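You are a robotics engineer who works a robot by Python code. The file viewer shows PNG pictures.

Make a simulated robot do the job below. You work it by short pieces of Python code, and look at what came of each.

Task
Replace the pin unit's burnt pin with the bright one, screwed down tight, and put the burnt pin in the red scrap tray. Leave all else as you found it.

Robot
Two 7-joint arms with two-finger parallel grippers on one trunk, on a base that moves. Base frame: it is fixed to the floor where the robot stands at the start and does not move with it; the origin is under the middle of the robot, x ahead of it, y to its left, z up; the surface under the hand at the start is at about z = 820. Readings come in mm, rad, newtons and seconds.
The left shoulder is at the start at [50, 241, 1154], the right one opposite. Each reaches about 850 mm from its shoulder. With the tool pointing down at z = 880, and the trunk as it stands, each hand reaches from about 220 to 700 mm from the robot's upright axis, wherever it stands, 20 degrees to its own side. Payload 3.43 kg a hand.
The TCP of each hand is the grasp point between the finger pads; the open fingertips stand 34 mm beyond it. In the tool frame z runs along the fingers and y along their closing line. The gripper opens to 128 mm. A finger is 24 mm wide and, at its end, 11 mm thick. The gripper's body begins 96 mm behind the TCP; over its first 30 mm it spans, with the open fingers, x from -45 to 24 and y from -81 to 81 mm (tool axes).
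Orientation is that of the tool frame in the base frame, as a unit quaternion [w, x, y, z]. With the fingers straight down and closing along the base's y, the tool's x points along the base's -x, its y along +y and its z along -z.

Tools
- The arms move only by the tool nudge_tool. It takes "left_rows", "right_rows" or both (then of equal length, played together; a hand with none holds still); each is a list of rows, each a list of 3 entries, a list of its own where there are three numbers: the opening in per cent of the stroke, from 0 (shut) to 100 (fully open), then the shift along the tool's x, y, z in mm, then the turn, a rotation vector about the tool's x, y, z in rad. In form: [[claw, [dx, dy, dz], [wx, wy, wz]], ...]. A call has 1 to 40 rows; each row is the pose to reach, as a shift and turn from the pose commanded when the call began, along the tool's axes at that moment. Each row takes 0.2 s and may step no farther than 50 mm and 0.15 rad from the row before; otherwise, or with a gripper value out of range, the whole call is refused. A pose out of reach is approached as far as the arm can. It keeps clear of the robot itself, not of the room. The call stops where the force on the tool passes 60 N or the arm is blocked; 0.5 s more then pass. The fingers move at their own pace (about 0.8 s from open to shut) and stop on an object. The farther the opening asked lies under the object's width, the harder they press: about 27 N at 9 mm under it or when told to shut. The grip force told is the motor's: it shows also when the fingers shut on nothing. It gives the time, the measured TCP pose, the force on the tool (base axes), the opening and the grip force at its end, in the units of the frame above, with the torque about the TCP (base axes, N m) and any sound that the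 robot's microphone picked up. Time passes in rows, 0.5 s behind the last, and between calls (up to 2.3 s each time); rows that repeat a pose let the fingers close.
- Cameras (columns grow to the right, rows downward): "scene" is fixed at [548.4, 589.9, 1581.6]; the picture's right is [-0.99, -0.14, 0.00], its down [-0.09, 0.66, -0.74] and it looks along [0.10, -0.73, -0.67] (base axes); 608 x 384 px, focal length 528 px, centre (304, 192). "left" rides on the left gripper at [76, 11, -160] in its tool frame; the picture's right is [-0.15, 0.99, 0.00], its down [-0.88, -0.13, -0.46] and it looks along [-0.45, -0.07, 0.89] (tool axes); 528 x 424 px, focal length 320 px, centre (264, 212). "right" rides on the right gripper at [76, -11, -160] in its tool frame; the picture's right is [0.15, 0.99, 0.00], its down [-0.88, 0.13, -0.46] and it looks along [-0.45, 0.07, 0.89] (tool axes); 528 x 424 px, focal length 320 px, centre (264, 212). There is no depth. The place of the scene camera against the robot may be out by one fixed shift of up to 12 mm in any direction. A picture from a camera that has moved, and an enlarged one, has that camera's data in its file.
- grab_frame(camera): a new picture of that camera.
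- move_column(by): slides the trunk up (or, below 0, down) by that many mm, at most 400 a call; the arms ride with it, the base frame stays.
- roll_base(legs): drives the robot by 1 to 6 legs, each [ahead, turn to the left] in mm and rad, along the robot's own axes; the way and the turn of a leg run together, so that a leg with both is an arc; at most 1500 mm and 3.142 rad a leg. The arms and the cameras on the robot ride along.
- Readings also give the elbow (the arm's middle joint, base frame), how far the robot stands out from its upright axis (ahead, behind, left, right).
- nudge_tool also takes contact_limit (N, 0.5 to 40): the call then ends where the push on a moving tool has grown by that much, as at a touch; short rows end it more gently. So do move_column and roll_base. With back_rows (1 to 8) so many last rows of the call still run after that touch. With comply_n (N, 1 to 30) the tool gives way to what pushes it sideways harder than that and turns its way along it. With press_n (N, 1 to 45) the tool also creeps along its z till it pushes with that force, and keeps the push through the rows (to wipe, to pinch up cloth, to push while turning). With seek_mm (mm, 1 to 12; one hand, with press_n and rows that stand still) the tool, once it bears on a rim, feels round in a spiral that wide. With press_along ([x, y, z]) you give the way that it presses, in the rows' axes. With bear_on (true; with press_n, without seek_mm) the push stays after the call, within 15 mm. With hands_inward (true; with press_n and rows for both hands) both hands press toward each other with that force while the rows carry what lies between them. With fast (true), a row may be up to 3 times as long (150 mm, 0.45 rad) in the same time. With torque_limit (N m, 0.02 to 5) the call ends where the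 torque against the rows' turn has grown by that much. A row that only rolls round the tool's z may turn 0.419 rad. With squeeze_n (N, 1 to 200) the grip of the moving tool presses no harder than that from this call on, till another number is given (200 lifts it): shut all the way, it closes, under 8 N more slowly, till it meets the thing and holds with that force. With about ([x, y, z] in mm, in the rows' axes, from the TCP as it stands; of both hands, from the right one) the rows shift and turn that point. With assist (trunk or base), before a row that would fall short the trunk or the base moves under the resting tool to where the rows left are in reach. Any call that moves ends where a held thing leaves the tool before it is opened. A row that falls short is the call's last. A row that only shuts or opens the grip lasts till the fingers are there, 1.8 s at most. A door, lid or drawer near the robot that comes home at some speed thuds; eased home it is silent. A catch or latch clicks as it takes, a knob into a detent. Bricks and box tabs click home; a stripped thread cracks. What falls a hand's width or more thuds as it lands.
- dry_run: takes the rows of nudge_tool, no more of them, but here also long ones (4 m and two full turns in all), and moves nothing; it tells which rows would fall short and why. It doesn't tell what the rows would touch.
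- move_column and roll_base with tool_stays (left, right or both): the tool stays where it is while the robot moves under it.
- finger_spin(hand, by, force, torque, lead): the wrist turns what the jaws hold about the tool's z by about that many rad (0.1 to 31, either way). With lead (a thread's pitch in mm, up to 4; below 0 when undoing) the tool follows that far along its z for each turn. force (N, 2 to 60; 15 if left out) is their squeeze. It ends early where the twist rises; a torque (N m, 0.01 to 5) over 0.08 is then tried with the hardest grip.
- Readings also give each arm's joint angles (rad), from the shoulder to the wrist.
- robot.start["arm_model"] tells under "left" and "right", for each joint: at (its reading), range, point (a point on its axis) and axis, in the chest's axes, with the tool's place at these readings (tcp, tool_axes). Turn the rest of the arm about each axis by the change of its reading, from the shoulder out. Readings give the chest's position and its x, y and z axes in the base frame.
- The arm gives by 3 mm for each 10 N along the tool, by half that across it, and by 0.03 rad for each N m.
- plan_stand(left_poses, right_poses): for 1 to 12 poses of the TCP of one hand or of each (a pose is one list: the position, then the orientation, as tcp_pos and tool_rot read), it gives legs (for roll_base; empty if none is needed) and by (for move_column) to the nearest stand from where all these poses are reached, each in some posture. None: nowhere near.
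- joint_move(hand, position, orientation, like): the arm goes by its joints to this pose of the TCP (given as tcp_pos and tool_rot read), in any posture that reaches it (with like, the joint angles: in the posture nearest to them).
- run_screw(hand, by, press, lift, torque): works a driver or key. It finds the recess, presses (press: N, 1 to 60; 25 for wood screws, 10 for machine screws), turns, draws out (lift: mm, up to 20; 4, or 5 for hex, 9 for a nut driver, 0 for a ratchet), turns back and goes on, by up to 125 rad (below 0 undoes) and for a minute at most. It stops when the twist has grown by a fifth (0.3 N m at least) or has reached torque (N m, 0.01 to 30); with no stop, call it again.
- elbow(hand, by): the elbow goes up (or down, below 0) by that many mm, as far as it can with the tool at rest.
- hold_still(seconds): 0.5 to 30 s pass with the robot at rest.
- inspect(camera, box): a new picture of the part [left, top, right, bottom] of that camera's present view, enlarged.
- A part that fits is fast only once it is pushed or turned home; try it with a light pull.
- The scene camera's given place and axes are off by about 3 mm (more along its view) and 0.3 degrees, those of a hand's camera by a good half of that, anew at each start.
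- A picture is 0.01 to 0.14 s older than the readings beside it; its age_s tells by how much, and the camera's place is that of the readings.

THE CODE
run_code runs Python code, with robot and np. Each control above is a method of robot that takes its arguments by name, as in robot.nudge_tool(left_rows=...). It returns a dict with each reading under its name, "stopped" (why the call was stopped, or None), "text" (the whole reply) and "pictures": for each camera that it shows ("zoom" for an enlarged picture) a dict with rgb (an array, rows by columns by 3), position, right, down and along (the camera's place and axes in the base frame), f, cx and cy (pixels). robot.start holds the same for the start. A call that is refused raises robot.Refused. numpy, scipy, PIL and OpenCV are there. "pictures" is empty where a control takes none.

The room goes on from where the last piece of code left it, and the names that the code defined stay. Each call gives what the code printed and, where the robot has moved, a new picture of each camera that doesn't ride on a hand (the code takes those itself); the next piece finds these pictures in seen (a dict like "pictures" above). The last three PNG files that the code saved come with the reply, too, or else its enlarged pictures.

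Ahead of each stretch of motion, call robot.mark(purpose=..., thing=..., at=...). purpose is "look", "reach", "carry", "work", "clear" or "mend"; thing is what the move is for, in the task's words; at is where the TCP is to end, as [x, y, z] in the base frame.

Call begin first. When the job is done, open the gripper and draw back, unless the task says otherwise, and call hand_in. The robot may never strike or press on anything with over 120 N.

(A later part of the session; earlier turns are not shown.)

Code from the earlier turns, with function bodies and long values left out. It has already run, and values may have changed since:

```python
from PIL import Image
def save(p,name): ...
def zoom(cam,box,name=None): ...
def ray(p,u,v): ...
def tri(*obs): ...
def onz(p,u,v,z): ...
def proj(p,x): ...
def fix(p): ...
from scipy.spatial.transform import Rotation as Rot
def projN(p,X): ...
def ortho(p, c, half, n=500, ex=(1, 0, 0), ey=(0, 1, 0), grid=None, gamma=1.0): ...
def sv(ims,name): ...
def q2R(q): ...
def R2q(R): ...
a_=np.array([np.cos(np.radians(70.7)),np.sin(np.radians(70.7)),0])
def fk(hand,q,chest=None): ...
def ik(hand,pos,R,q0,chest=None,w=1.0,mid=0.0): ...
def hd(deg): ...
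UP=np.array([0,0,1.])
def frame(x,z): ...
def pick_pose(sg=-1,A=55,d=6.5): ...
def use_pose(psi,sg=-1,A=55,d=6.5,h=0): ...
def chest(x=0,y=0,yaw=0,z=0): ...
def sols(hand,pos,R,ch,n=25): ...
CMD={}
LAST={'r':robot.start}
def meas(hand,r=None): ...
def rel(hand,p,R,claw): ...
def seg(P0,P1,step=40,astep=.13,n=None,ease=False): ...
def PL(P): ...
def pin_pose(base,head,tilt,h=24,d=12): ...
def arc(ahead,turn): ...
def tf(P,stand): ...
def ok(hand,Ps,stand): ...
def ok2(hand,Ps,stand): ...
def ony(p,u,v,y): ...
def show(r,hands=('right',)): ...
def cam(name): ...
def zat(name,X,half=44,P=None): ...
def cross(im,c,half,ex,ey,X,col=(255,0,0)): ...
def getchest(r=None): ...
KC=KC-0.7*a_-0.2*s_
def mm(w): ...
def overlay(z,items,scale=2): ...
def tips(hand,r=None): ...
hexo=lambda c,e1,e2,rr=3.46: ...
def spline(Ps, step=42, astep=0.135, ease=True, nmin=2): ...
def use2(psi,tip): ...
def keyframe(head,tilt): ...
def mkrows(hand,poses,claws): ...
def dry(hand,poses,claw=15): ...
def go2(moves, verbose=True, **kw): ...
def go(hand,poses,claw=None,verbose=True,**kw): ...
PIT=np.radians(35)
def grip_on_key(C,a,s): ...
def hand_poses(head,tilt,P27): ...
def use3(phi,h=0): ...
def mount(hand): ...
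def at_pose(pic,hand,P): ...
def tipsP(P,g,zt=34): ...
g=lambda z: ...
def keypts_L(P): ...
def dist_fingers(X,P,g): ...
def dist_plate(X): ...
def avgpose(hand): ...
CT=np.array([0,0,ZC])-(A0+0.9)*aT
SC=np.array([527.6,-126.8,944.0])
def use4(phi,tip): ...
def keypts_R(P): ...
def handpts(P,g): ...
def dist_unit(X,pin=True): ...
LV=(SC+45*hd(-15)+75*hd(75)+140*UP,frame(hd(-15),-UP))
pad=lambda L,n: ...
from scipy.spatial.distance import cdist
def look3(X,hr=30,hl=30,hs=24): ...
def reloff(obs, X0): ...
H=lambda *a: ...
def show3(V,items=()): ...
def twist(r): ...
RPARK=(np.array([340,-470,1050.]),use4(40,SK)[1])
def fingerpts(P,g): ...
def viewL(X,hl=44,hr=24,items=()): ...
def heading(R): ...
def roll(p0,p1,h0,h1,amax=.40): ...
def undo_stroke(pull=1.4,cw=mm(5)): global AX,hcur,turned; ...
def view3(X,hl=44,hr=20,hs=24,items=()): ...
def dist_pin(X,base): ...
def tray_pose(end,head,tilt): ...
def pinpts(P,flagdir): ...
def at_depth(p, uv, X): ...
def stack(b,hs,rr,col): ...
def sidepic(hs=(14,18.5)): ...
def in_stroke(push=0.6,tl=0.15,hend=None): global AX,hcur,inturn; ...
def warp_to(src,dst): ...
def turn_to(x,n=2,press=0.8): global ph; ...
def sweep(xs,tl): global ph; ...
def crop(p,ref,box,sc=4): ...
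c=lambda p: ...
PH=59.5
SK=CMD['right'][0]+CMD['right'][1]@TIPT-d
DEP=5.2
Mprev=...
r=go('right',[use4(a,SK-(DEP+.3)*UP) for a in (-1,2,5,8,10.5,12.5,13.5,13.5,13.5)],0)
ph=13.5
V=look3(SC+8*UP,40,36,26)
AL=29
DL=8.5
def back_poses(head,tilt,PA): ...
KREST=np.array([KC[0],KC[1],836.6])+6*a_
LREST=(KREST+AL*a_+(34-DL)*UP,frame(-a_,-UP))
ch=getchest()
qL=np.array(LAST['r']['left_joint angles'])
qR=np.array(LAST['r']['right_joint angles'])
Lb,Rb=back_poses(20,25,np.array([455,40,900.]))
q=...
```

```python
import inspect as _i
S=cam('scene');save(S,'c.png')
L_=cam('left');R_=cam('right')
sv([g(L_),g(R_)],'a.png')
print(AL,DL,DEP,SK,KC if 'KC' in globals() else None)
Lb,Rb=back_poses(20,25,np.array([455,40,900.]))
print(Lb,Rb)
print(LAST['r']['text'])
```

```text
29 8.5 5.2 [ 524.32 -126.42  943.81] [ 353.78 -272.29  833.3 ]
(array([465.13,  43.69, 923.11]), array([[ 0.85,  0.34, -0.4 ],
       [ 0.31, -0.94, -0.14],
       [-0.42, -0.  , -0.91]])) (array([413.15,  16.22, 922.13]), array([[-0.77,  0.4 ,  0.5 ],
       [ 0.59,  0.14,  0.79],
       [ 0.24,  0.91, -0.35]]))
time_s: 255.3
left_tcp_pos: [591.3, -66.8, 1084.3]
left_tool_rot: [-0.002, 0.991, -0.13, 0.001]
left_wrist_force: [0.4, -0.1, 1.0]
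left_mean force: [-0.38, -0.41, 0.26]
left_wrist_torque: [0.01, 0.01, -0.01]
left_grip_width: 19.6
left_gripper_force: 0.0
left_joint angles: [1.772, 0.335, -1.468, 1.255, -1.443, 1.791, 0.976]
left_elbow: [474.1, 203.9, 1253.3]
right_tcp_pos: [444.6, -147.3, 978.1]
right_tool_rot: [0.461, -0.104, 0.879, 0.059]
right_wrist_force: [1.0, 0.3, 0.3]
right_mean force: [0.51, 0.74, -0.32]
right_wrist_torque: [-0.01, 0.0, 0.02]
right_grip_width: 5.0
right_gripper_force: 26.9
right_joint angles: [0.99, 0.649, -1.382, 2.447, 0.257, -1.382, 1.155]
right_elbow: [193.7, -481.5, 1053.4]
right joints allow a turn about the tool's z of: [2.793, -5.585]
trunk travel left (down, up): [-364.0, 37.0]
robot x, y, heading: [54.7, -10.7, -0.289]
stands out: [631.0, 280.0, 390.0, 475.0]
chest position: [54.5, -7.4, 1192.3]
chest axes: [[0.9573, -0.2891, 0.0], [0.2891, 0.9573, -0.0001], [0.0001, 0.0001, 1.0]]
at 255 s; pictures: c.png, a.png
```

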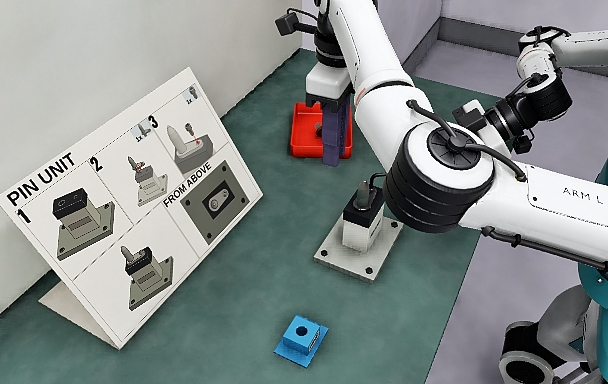

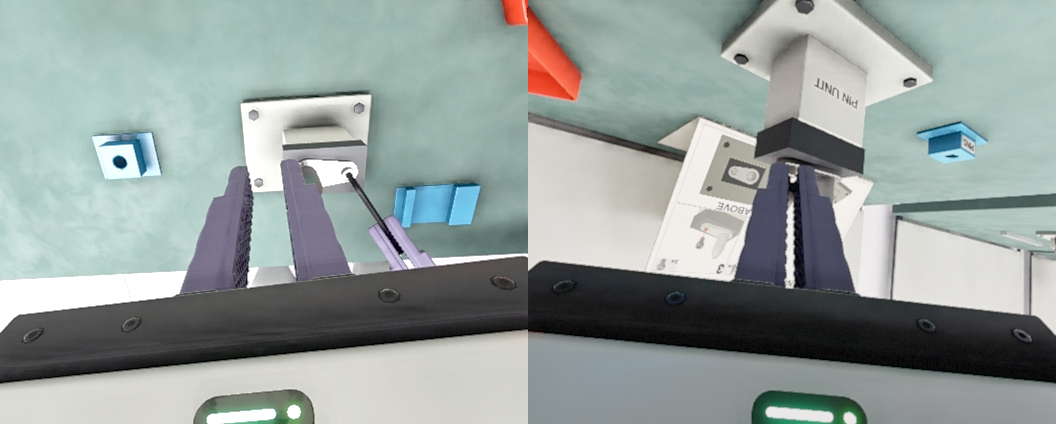

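```python
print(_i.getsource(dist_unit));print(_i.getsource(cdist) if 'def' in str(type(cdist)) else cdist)
out=[use4(13.5,SK+h*UP) for h in (-3.5,-1,3,9,18)]
R1=use4(13.5,SK+35*UP+np.array([-8,0,0]))
def mid(P0,P1,t,dp=(0,0,0)):
    rv=Rot.from_matrix(P0[1].T@P1[1]).as_rotvec();return (P0[0]+(P1[0]-P0[0])*t+np.array(dp,float),P0[1]@Rot.from_rotvec(rv*t).as_matrix())
Rm=mid(R1,Rb,.45,(-45,0,15))
Rpath=spline([out[-1],R1,Rm,Rb])
Lpre=(Lb[0]-45*Lb[1][:,2],Lb[1])
Lm=mid(LV,Lpre,.5,(15,35,15))
Lpath=spline([LV,Lm,Lpre])
print(len(Rpath),len(Lpath))
n=max(len(Rpath),len(Lpath))
Rp=Rpath+[Rpath[-1]]*(n-len(Rpath));Lp=[LV]*0+Lpath+[Lpath[-1]]*(n-len(Lpath))
for Pr,Pl in zip(Rp,Lp):
    kp=keypts_R(Pr);hr=handpts(Pr,6);hl=handpts(Pl,20)
    print(np.round(Pr[0]),np.round(Pl[0]),'key-unit',round(float(np.min(dist_unit(kp))),0),'R-unit',round(float(np.min(dist_unit(hr)))),'L-unit',round(float(np.min(dist_unit(hl)))),'R-L',round(cdist(np.r_[hr,kp],hl).min()),'Rz',round(hr[:,2].min()),'Lz',round(hl[:,2].min()))
print(dry('right',out+Rpath,0)[:600]);print(dry('left',Lpath+[Lb],15)[:600])
```

```text
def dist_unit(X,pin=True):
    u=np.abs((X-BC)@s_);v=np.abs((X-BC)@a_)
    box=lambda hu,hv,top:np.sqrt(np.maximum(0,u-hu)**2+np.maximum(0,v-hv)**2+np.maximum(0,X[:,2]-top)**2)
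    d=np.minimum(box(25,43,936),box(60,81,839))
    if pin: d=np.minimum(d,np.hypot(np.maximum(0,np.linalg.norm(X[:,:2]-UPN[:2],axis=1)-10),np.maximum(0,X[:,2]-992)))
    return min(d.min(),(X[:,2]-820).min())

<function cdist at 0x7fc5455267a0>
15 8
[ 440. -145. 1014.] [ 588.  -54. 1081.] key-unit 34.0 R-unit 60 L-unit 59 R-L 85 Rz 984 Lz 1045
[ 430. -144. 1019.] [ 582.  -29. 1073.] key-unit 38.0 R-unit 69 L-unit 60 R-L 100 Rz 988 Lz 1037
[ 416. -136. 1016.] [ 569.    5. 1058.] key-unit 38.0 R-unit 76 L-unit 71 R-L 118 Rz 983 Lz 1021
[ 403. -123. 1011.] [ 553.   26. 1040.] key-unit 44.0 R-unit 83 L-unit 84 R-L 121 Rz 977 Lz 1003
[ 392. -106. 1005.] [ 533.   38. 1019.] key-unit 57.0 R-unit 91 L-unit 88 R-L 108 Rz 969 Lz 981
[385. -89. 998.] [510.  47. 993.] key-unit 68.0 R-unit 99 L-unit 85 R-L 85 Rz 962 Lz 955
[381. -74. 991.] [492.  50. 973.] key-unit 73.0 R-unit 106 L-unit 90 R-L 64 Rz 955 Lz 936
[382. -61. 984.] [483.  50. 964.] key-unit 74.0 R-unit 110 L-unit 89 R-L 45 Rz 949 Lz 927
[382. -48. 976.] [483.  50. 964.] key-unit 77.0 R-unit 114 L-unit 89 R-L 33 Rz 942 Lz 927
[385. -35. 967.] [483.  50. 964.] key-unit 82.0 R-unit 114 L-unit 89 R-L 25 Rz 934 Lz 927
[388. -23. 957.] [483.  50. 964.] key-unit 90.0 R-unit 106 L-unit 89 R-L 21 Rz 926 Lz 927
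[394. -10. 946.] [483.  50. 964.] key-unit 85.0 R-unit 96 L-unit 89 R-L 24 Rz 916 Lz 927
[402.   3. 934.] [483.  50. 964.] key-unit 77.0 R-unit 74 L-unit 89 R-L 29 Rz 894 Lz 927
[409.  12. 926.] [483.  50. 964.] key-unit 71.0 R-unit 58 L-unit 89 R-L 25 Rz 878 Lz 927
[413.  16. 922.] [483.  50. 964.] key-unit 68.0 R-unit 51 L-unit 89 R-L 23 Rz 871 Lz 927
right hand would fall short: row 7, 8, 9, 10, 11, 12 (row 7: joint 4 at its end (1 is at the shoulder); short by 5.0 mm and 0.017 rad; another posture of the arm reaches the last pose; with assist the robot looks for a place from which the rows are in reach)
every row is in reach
at 255 s; pictures: scene
```

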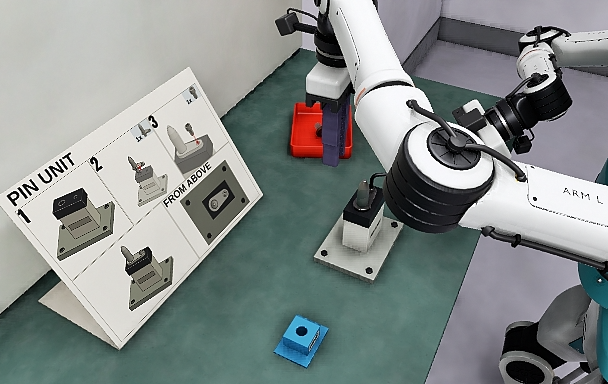

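```python
def chk(Rpath,Lpath,pr=False):
    n=max(len(Rpath),len(Lpath));Rp=Rpath+[Rpath[-1]]*(n-len(Rpath));Lp=Lpath+[Lpath[-1]]*(n-len(Lpath));M=[]
    for Pr,Pl in zip(Rp,Lp):
        kp=keypts_R(Pr);hr=handpts(Pr,6);hl=handpts(Pl,20)
        M.append([dist_unit(kp),dist_unit(hr),dist_unit(hl),cdist(np.r_[hr,kp],hl).min(),hr[:,2].min()])
    M=np.array(M)
    if pr: print(np.round(M))
    return np.round(M.min(0))
for d1,dm in [((0,0,0),(-15,0,10)),((0,0,0),(-5,10,10)),((0,0,0),(-25,10,0)),((0,0,0),(0,0,0))]:
    R1=use4(13.5,SK+28*UP+np.array(d1));Rm=mid(R1,Rb,.45,dm)
    Rpath=spline([out[-1],R1,Rm,Rb])
    Lpath=spline([LV,Lm,Lpre],step=20)
    print(d1,dm,len(Rpath),len(Lpath),chk(Rpath,Lpath),dry('right',out+Rpath,0)[:200])
```

```text
(0, 0, 0) (-15, 0, 10) 15 13 [ 22.  51.  59.  20. 871.] every row is in reach
(0, 0, 0) (-5, 10, 10) 15 13 [ 16.  51.  59.  18. 871.] every row is in reach
(0, 0, 0) (-25, 10, 0) 15 13 [ 21.  51.  59.  23. 871.] every row is in reach
(0, 0, 0) (0, 0, 0) 15 13 [ 13.  48.  59.  19. 871.] every row is in reach
at 255 s; pictures: scene
```

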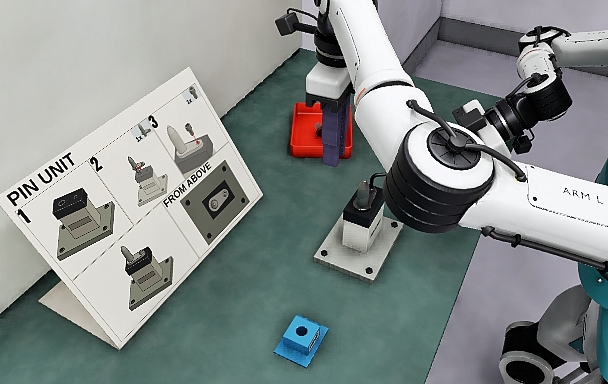

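```python
robot.mark(purpose='clear',thing='hex key out of the screw',at=[float(x) for x in out[-1][0]])
r=go('right',out,0,contact_limit=8)
V=view3(SK+5*UP,hl=44,hr=30,hs=24,items=[(SK+18*UP,(255,0,0))])
```

```text
t 257.0 stopped: None
right pos [ 445.9 -146.9 1002.7] -cmd [ 0.7  -1.49  0.66] rot err(deg) [ 0.48 -0.24  0.06] F [0.3, 0.1, -0.1] T [0.0, 0.0, 0.05] grip 5.0 27.0 q [1.037, 0.632, -1.33, 2.47, 0.34, -1.438, 1.145]
  > right joints allow a turn about the tool's z of: [2.793, -5.585]
at 257 s; pictures: scene, a.png, b.png, c.png
```

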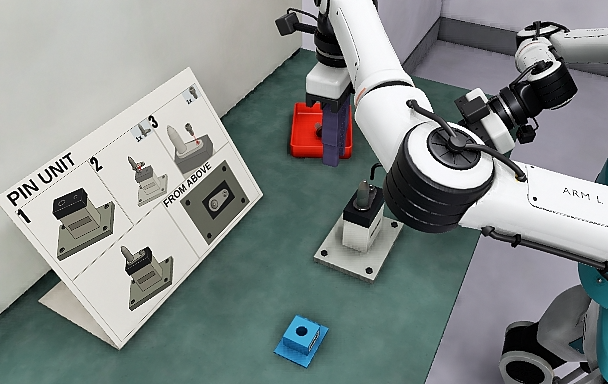

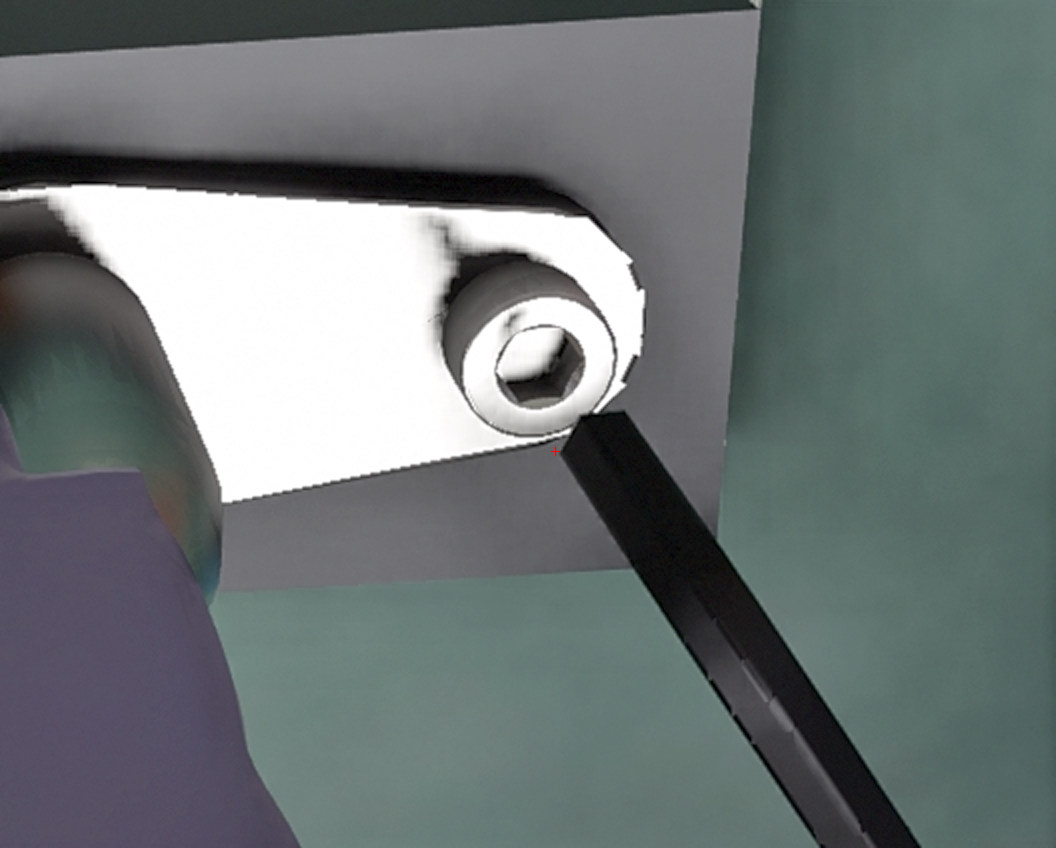

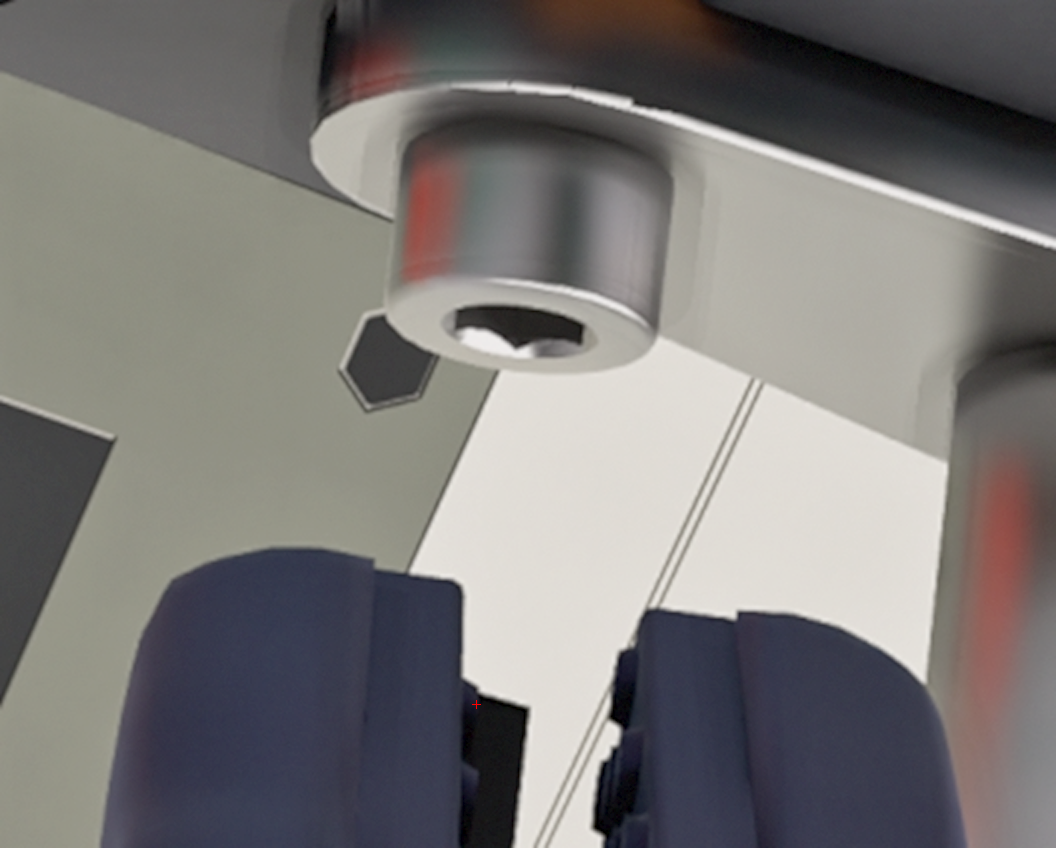

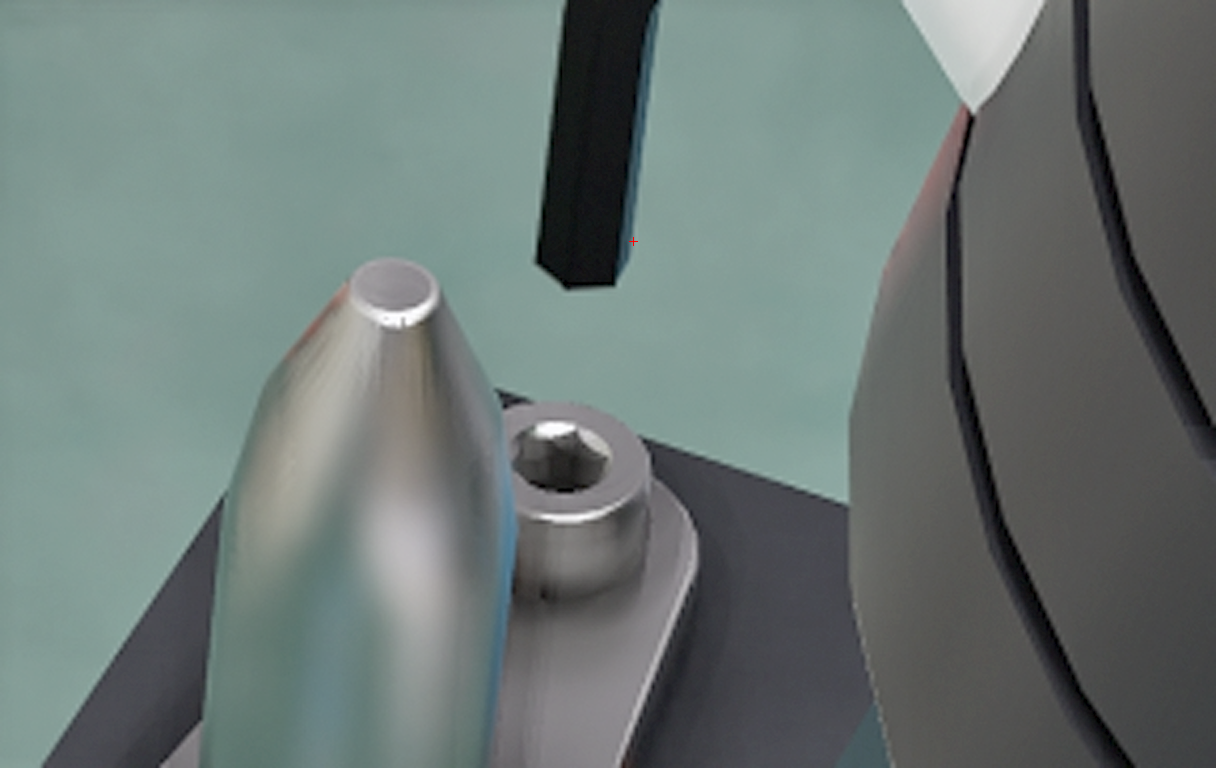

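```python
R1=use4(13.5,SK+28*UP);Rm=mid(R1,Rb,.45,(-22,8,6))
Rpath=spline([out[-1],R1,Rm,Rb])
Lpre=(Lb[0]-32*Lb[1][:,2],Lb[1])
Lm=mid(LV,Lpre,.5,(20,35,20))
Lpath=spline([LV,Lm,Lpre],step=15)
print(len(Rpath),len(Lpath),chk(Rpath,Lpath,True))
t1=dry('right',Rpath,0);t2=dry('left',Lpath,15);print(t1[:100],t2[:100])
m=chk(Rpath,Lpath)
if t1.startswith('every') and t2.startswith('every') and m[0]>15 and m[3]>14:
    robot.mark(purpose='carry',thing='hex key, passed back to the left hand',at=[float(x) for x in Rb[0]])
    r=go2({'right':(Rpath,0),'left':(Lpath,mm(20))})
    PA=np.array([455,40,900.])
    sv([g(cam('left')),g(cam('right'))],'a.png')
```

```text
[[ 31.  55.  61.  81. 982.]
 [ 29.  54.  60.  85. 979.]
 [ 24.  54.  59.  91. 973.]
 [ 22.  60.  61.  95. 966.]
 [ 32.  66.  64.  98. 957.]
 [ 43.  74.  69. 100. 949.]
 [ 46.  81.  74.  99. 942.]
 [ 50.  85.  80.  95. 935.]
 [ 59.  91.  84.  90. 929.]
 [ 69.  97.  88.  84. 923.]
 [ 81.  97.  85.  79. 917.]
 [ 79.  89.  82.  74. 909.]
 [ 73.  70.  82.  64. 890.]
 [ 70.  57.  83.  51. 877.]
 [ 68.  51.  86.  38. 871.]
 [ 68.  51.  87.  24. 871.]
 [ 68.  51.  82.  16. 871.]
 [ 68.  51.  80.  12. 871.]]
15 18 [ 22.  51.  59.  12. 871.]
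every row is in reach every row is in reach
at 257 s; pictures: scene
```

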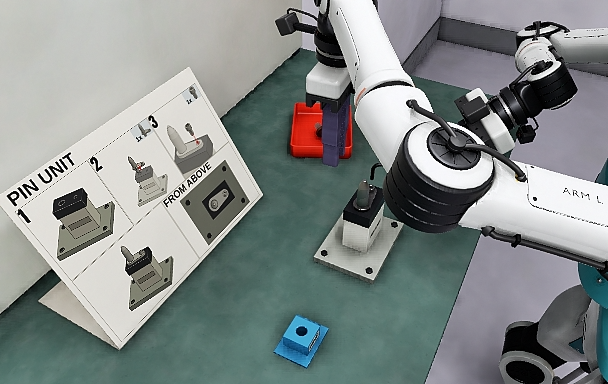

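```python
robot.mark(purpose='carry',thing='hex key, passed back to the left hand',at=[float(x) for x in Rb[0]])
r=go2({'right':(Rpath,0),'left':(Lpath,mm(20))})
PA=np.array([455,40,900.])
sv([g(cam('left')),g(cam('right'))],'a.png')
kp=keypts_R(CMD['right']);KL=np.array([kp[19],kp[0],kp[-1],kp[0]])
zl=at_pose(zat('left',PA,70),'left',CMD['left']);zr=at_pose(zat('right',PA,70),'right',CMD['right'])
Image.fromarray(overlay(zl,[(KL,(255,0,0)),(PA,(0,255,0))])).save('b.png');Image.fromarray(overlay(zr,[(KL,(255,0,0)),(PA,(0,255,0))])).save('c.png')
```

```text
t 260.9 stopped: None
right pos [413.4  13.9 923.8] -cmd [ 0.25 -2.32  1.67] rot err(deg) [ 0.25 -0.13  0.06] F [0.0, 0.6, -1.2] T [-0.02, -0.03, 0.03] grip 5.0 26.6 q [0.419, 0.454, -1.084, 2.122, 0.698, -0.646, 1.74]
left pos [478.9  48.  952.4] -cmd [ 1.06 -0.31  0.29] rot err(deg) [ 0.12 -0.12  0.14] F [-0.5, -0.2, 0.5] T [0.01, -0.01, -0.03] grip 19.6 0.1 q [1.445, 0.845, -1.484, 1.758, -1.22, 1.588, 1.559]
  > left joints allow a turn about the tool's z of: [4.538, -1.571]
  > right joints allow a turn about the tool's z of: [1.745, -6.283]
at 261 s; pictures: scene, a.png, b.png, c.png
```

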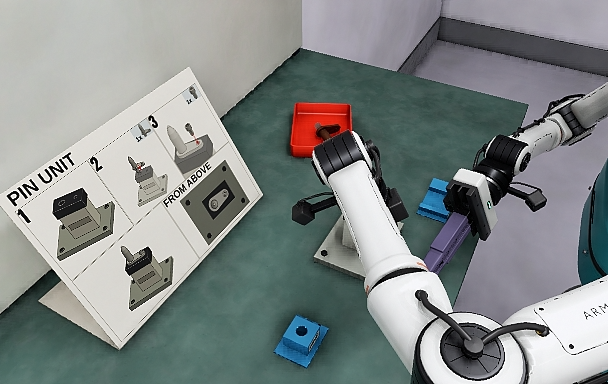

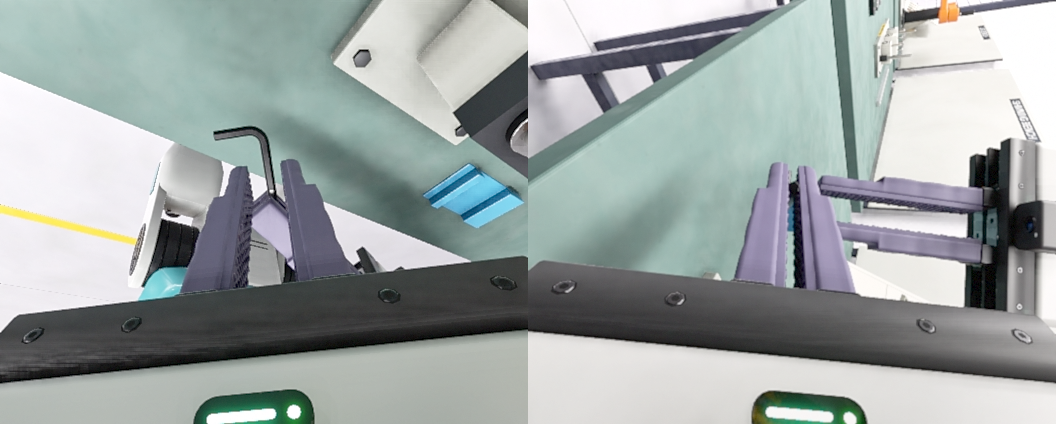

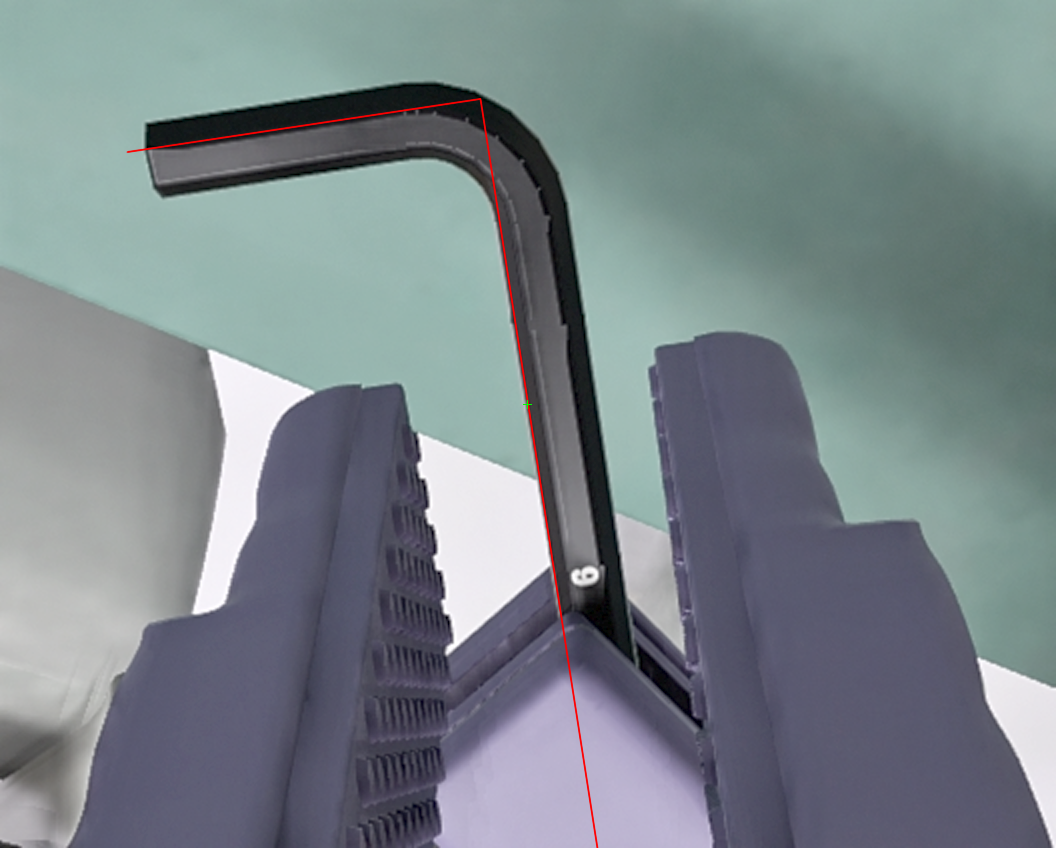

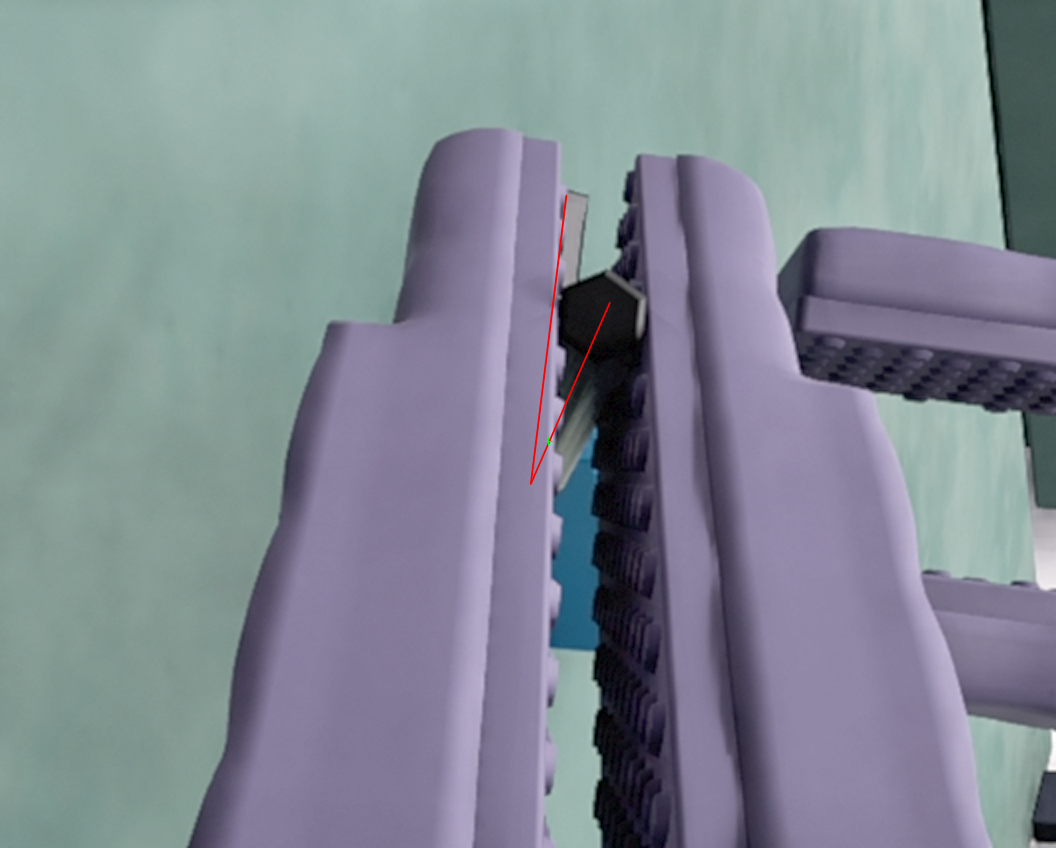

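```python
Lg=(Lb[0]+1.4*Lb[1][:,1],Lb[1])
robot.mark(purpose='reach',thing='hex key in the right hand',at=[float(x) for x in Lg[0]])
Lq=(Lg[0]-20*Lg[1][:,2],Lg[1])
r=go('left',[Lq]+seg(Lq,Lg,n=3),mm(20),contact_limit=3)
kp=keypts_R(CMD['right']);KL=np.array([kp[19],kp[0],kp[-1],kp[0]])
zl=at_pose(zat('left',PA,70),'left',CMD['left']);zr=at_pose(zat('right',PA,70),'right',CMD['right'])
Image.fromarray(overlay(zl,[(KL,(255,0,0)),(PA,(0,255,0))])).save('b.png');Image.fromarray(overlay(zr,[(KL,(255,0,0)),(PA,(0,255,0))])).save('c.png')
```

```text
t 262.6 stopped: None
left pos [467.6  41.9 923. ] -cmd [ 1.99 -0.47 -0.11] rot err(deg) [ 0.12 -0.12  0.14] F [0.5, 0.2, 0.2] T [0.01, -0.02, 0.02] grip 19.6 0.0 q [1.391, 0.838, -1.508, 1.785, -1.267, 1.525, 1.571]
  > left joints allow a turn about the tool's z of: [4.538, -1.396]
at 263 s; pictures: scene, b.png, c.png
```

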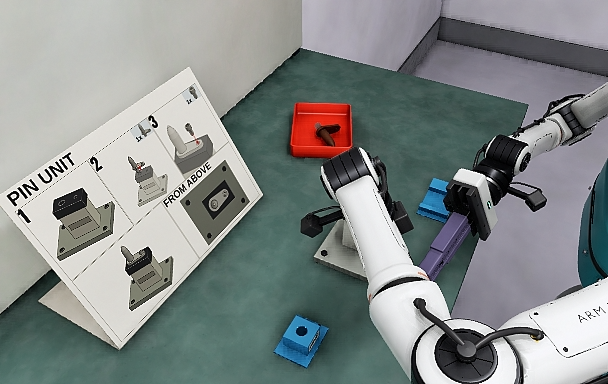

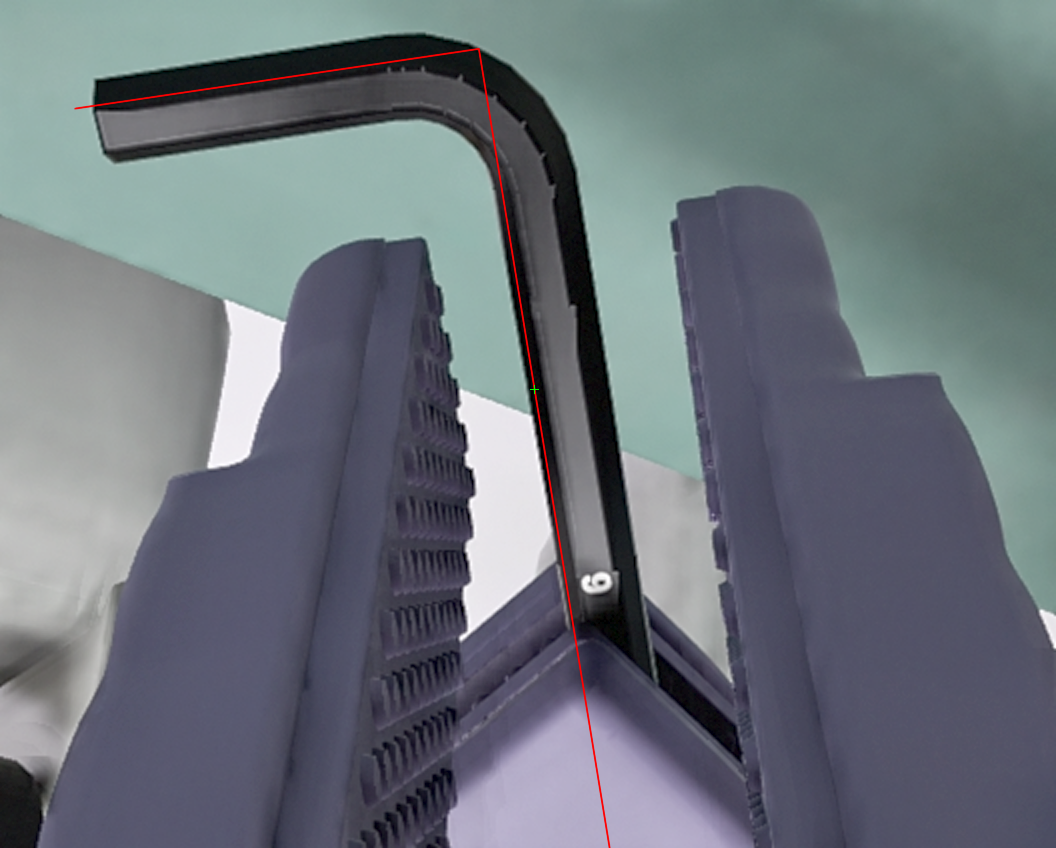

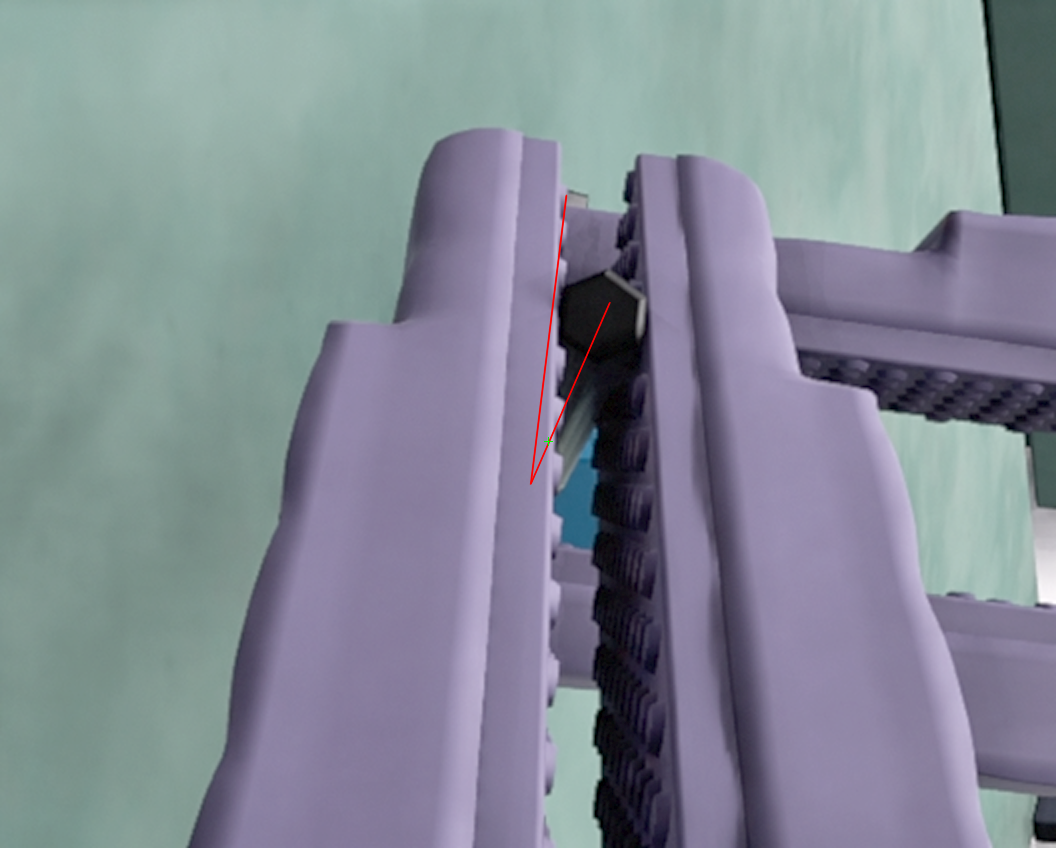

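```python
robot.mark(purpose='reach',thing='hex key in the right hand',at=[float(x) for x in Lg[0]])
r=go('left',[Lg],0,squeeze_n=14)
show(r,('right',))
zl=at_pose(zat('left',PA,70),'left',CMD['left']);zr=at_pose(zat('right',PA,70),'right',CMD['right'])
Image.fromarray(overlay(zl,[(KL,(255,0,0)),(PA,(0,255,0))])).save('b.png');Image.fromarray(overlay(zr,[(KL,(255,0,0)),(PA,(0,255,0))])).save('c.png')
```

```text
t 263.8 stopped: None
left pos [467.4  41.9 923.3] -cmd [ 1.79 -0.47  0.19] rot err(deg) [ 0.26 -0.07  0.25] F [0.0, 0.7, 0.3] T [0.02, 0.05, 0.06] grip 6.1 24.0 q [1.393, 0.838, -1.508, 1.785, -1.267, 1.525, 1.576]
  > left joints allow a turn about the tool's z of: [4.538, -1.396]
t 263.8 stopped: None
right pos [413.5  13.7 923.7] -cmd [ 0.35 -2.52  1.57] rot err(deg) [ 0.2  -0.06  0.01] F [0.2, -0.4, -0.6] T [-0.04, 0.02, -0.09] grip 5.0 27.0 q [0.415, 0.452, -1.084, 2.124, 0.693, -0.649, 1.744]
  > left joints allow a turn about the tool's z of: [4.538, -1.396]
at 264 s; pictures: scene, b.png, c.png
```

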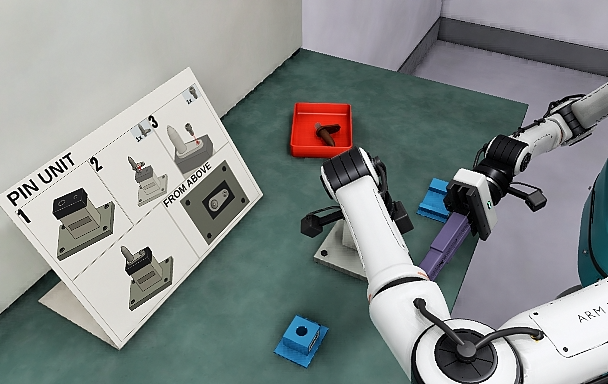

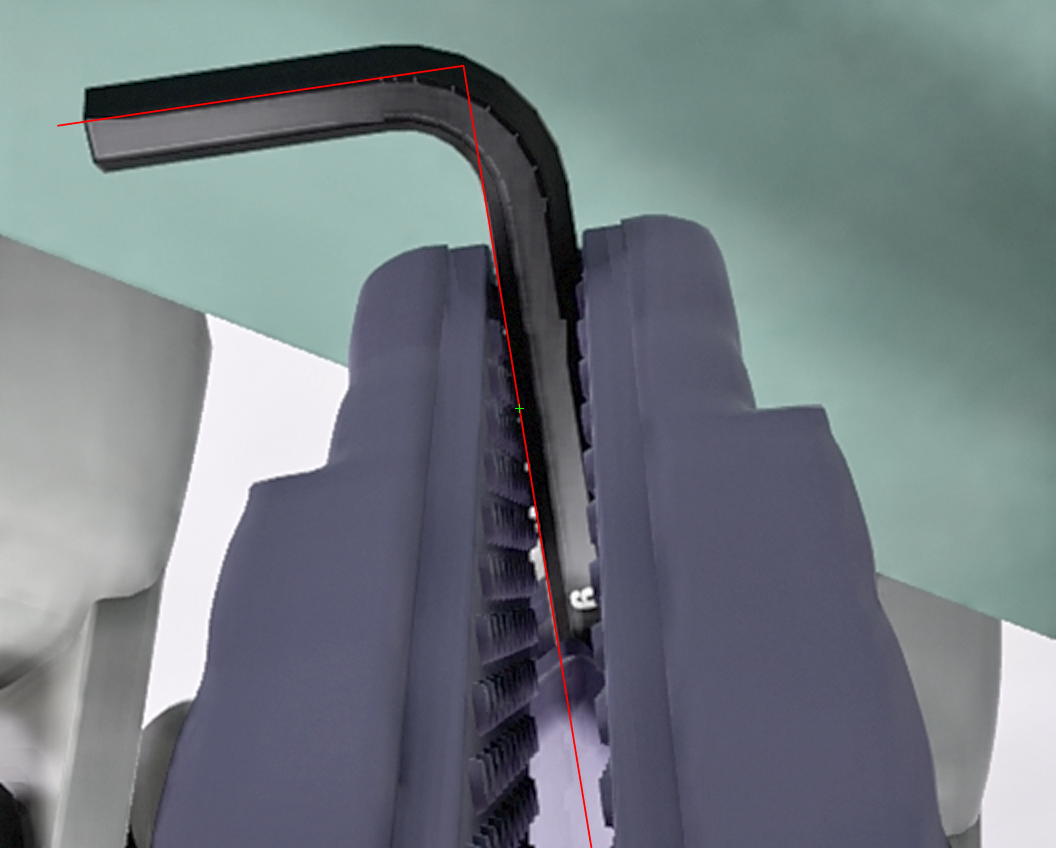

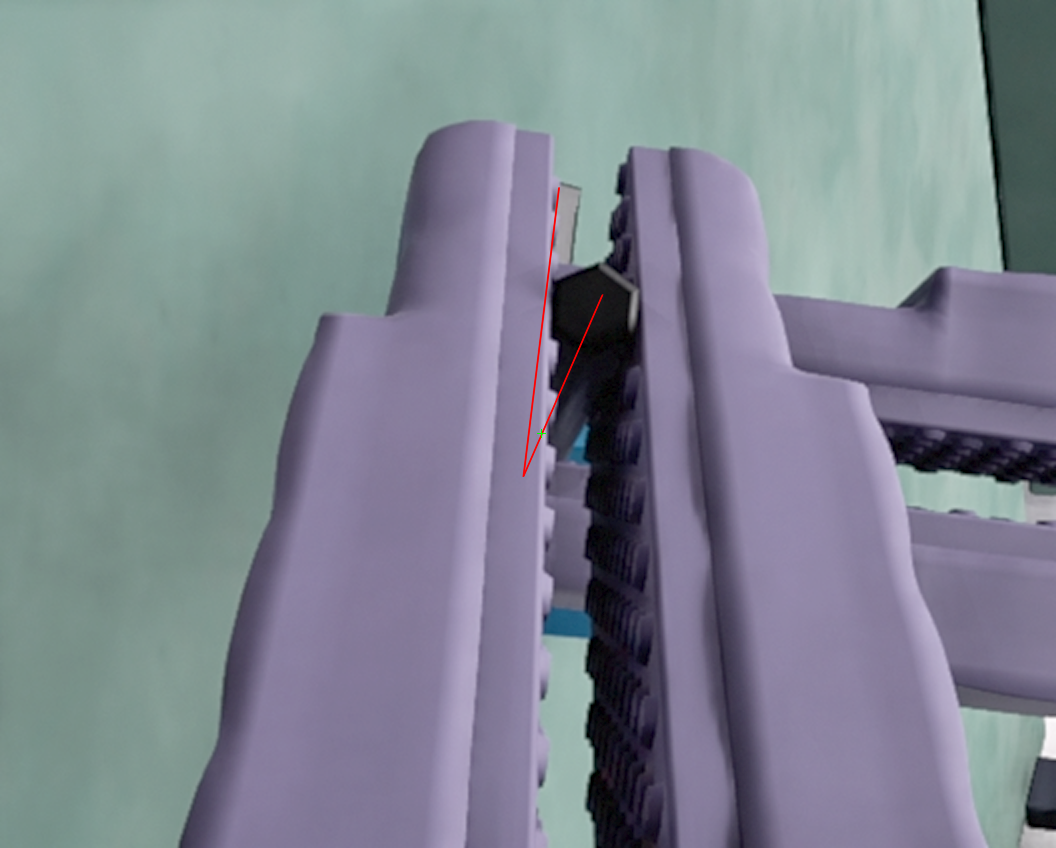

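```python
Rr1=(Rb[0]-45*Rb[1][:,2],Rb[1])
RF=(np.array([410,-480,1040.]),frame(hd(150),-UP))
Rm2=mid(Rr1,RF,.5,(10,15,25))
Rret=spline([Rb,Rr1,Rm2,RF])
print(len(Rret),dry('right',Rret,mm(24))[:400])
print([round(float(dist_unit(handpts(P,24)))) for P in Rret])
hlp=handpts(CMD['left'],6)
print([round(float(cdist(handpts(P,24),hlp).min())) for P in Rret])
LA=(LREST[0]+np.array([0,0,45.]),LREST[1])
Lm2=mid(Lg,LA,.5,(-45,0,50))
Lcar=spline([Lg,Lm2,LA],step=32,astep=.11)
def keypts_L(P,AL=29,DL=8.5):
    C=np.array([AL,0,34-DL]);return np.array([P[0]+P[1]@(C+k*np.array([-1.,0,0])) for k in np.linspace(0,91.7,20)]+[P[0]+P[1]@(C+k*np.array([0,-1.,0])) for k in np.linspace(0,32.2,8)])
print(keypts_L(Lb)[[0,19,-1]],keypts_R(Rb)[[0,19,-1]],keypts_L(LREST)[[0,19,-1]])
print(len(Lcar),[ (round(float(dist_unit(keypts_L(P)))),round(float(dist_unit(handpts(P,6))))) for P in Lcar])
k=7
LL=[Lg]*k+Lcar+[LREST];RR=Rret+[Rret[-1]]*(len(LL)-len(Rret))
print(len(LL),[round(float(cdist(handpts(a,24),np.r_[handpts(b,6),keypts_L(b)]).min())) for a,b in zip(RR,LL)])
print(robot.dry_run(left_rows=mkrows('left',LL,[0]*len(LL)),right_rows=mkrows('right',RR,[20]*len(RR)))['text'])
```

```text
15 every row is in reach
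[55, 65, 92, 92, 81, 76, 88, 114, 146, 165, 172, 177, 182, 184, 185]
[17, 39, 63, 94, 102, 122, 149, 184, 222, 262, 303, 330, 357, 375, 384]
[[479.7   48.99 887.74]
 [401.6   20.56 926.5 ]
 [468.68  79.25 887.74]] [[479.7   48.99 887.74]
 [401.6   20.56 926.5 ]
 [468.68  79.25 887.74]] [[ 355.76 -266.63  836.6 ]
 [ 386.07 -180.09  836.6 ]
 [ 386.15 -277.27  836.6 ]]
23 [(70, 60), (75, 50), (82, 47), (88, 59), (93, 63), (98, 62), (101, 71), (104, 70), (107, 73), (107, 82), (103, 88), (97, 82), (93, 81), (92, 86), (95, 95), (97, 96), (97, 91), (92, 85), (86, 78), (78, 70), (70, 62), (65, 55), (62, 52)]
31 [12, 11, 40, 79, 102, 122, 149, 178, 204, 229, 244, 259, 268, 268, 262, 248, 232, 207, 185, 166, 149, 137, 128, 124, 107, 95, 88, 88, 92, 94, 115]
every row is in reach
at 264 s; pictures: scene
```

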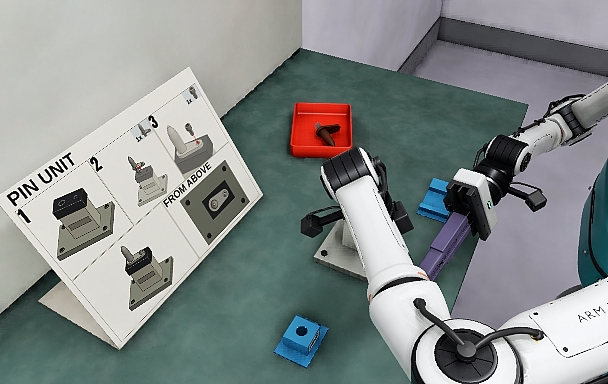

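```python
robot.mark(purpose='clear',thing='hex key, now in the left hand',at=[float(x) for x in RF[0]])
r=go('right',[Rb]+Rret,mm(24))
show(r,('left',))
kp=keypts_L(CMD['left']);KL=np.array([kp[19],kp[0],kp[-1],kp[0]])
zl=at_pose(zat('left',PA,70),'left',CMD['left'])
Image.fromarray(overlay(zl,[(KL,(255,0,0))])).save('a.png')
Image.fromarray(overlay(zat('scene',np.array([380,-230,836.]),36),[(keypts_L(LREST)[[19,0,-1,0]],(255,0,0))])).save('b.png')
save(cam('right'),'c.png')
```

```text
t 267.9 stopped: None
right pos [ 412.2 -481.6 1039.4] -cmd [ 2.2 -1.6 -0.6] rot err(deg) [ 0.63 -0.29  0.2 ] F [0.2, -0.2, -0.3] T [-0.02, 0.01, 0.04] grip 23.7 0.1 q [1.463, 1.012, -1.173, 1.614, 1.532, -1.871, 0.812]
  > right joints allow a turn about the tool's z of: [2.094, -3.665]
t 267.9 stopped: None
left pos [467.3  41.9 922.8] -cmd [ 1.69 -0.47 -0.31] rot err(deg) [ 0.23 -0.08  0.14] F [-0.2, -0.5, -0.1] T [-0.02, -0.04, 0.0] grip 6.1 23.9 q [1.386, 0.836, -1.515, 1.784, -1.274, 1.517, 1.569]
  > right joints allow a turn about the tool's z of: [2.094, -3.665]
at 268 s; pictures: scene, a.png, b.png, c.png
```

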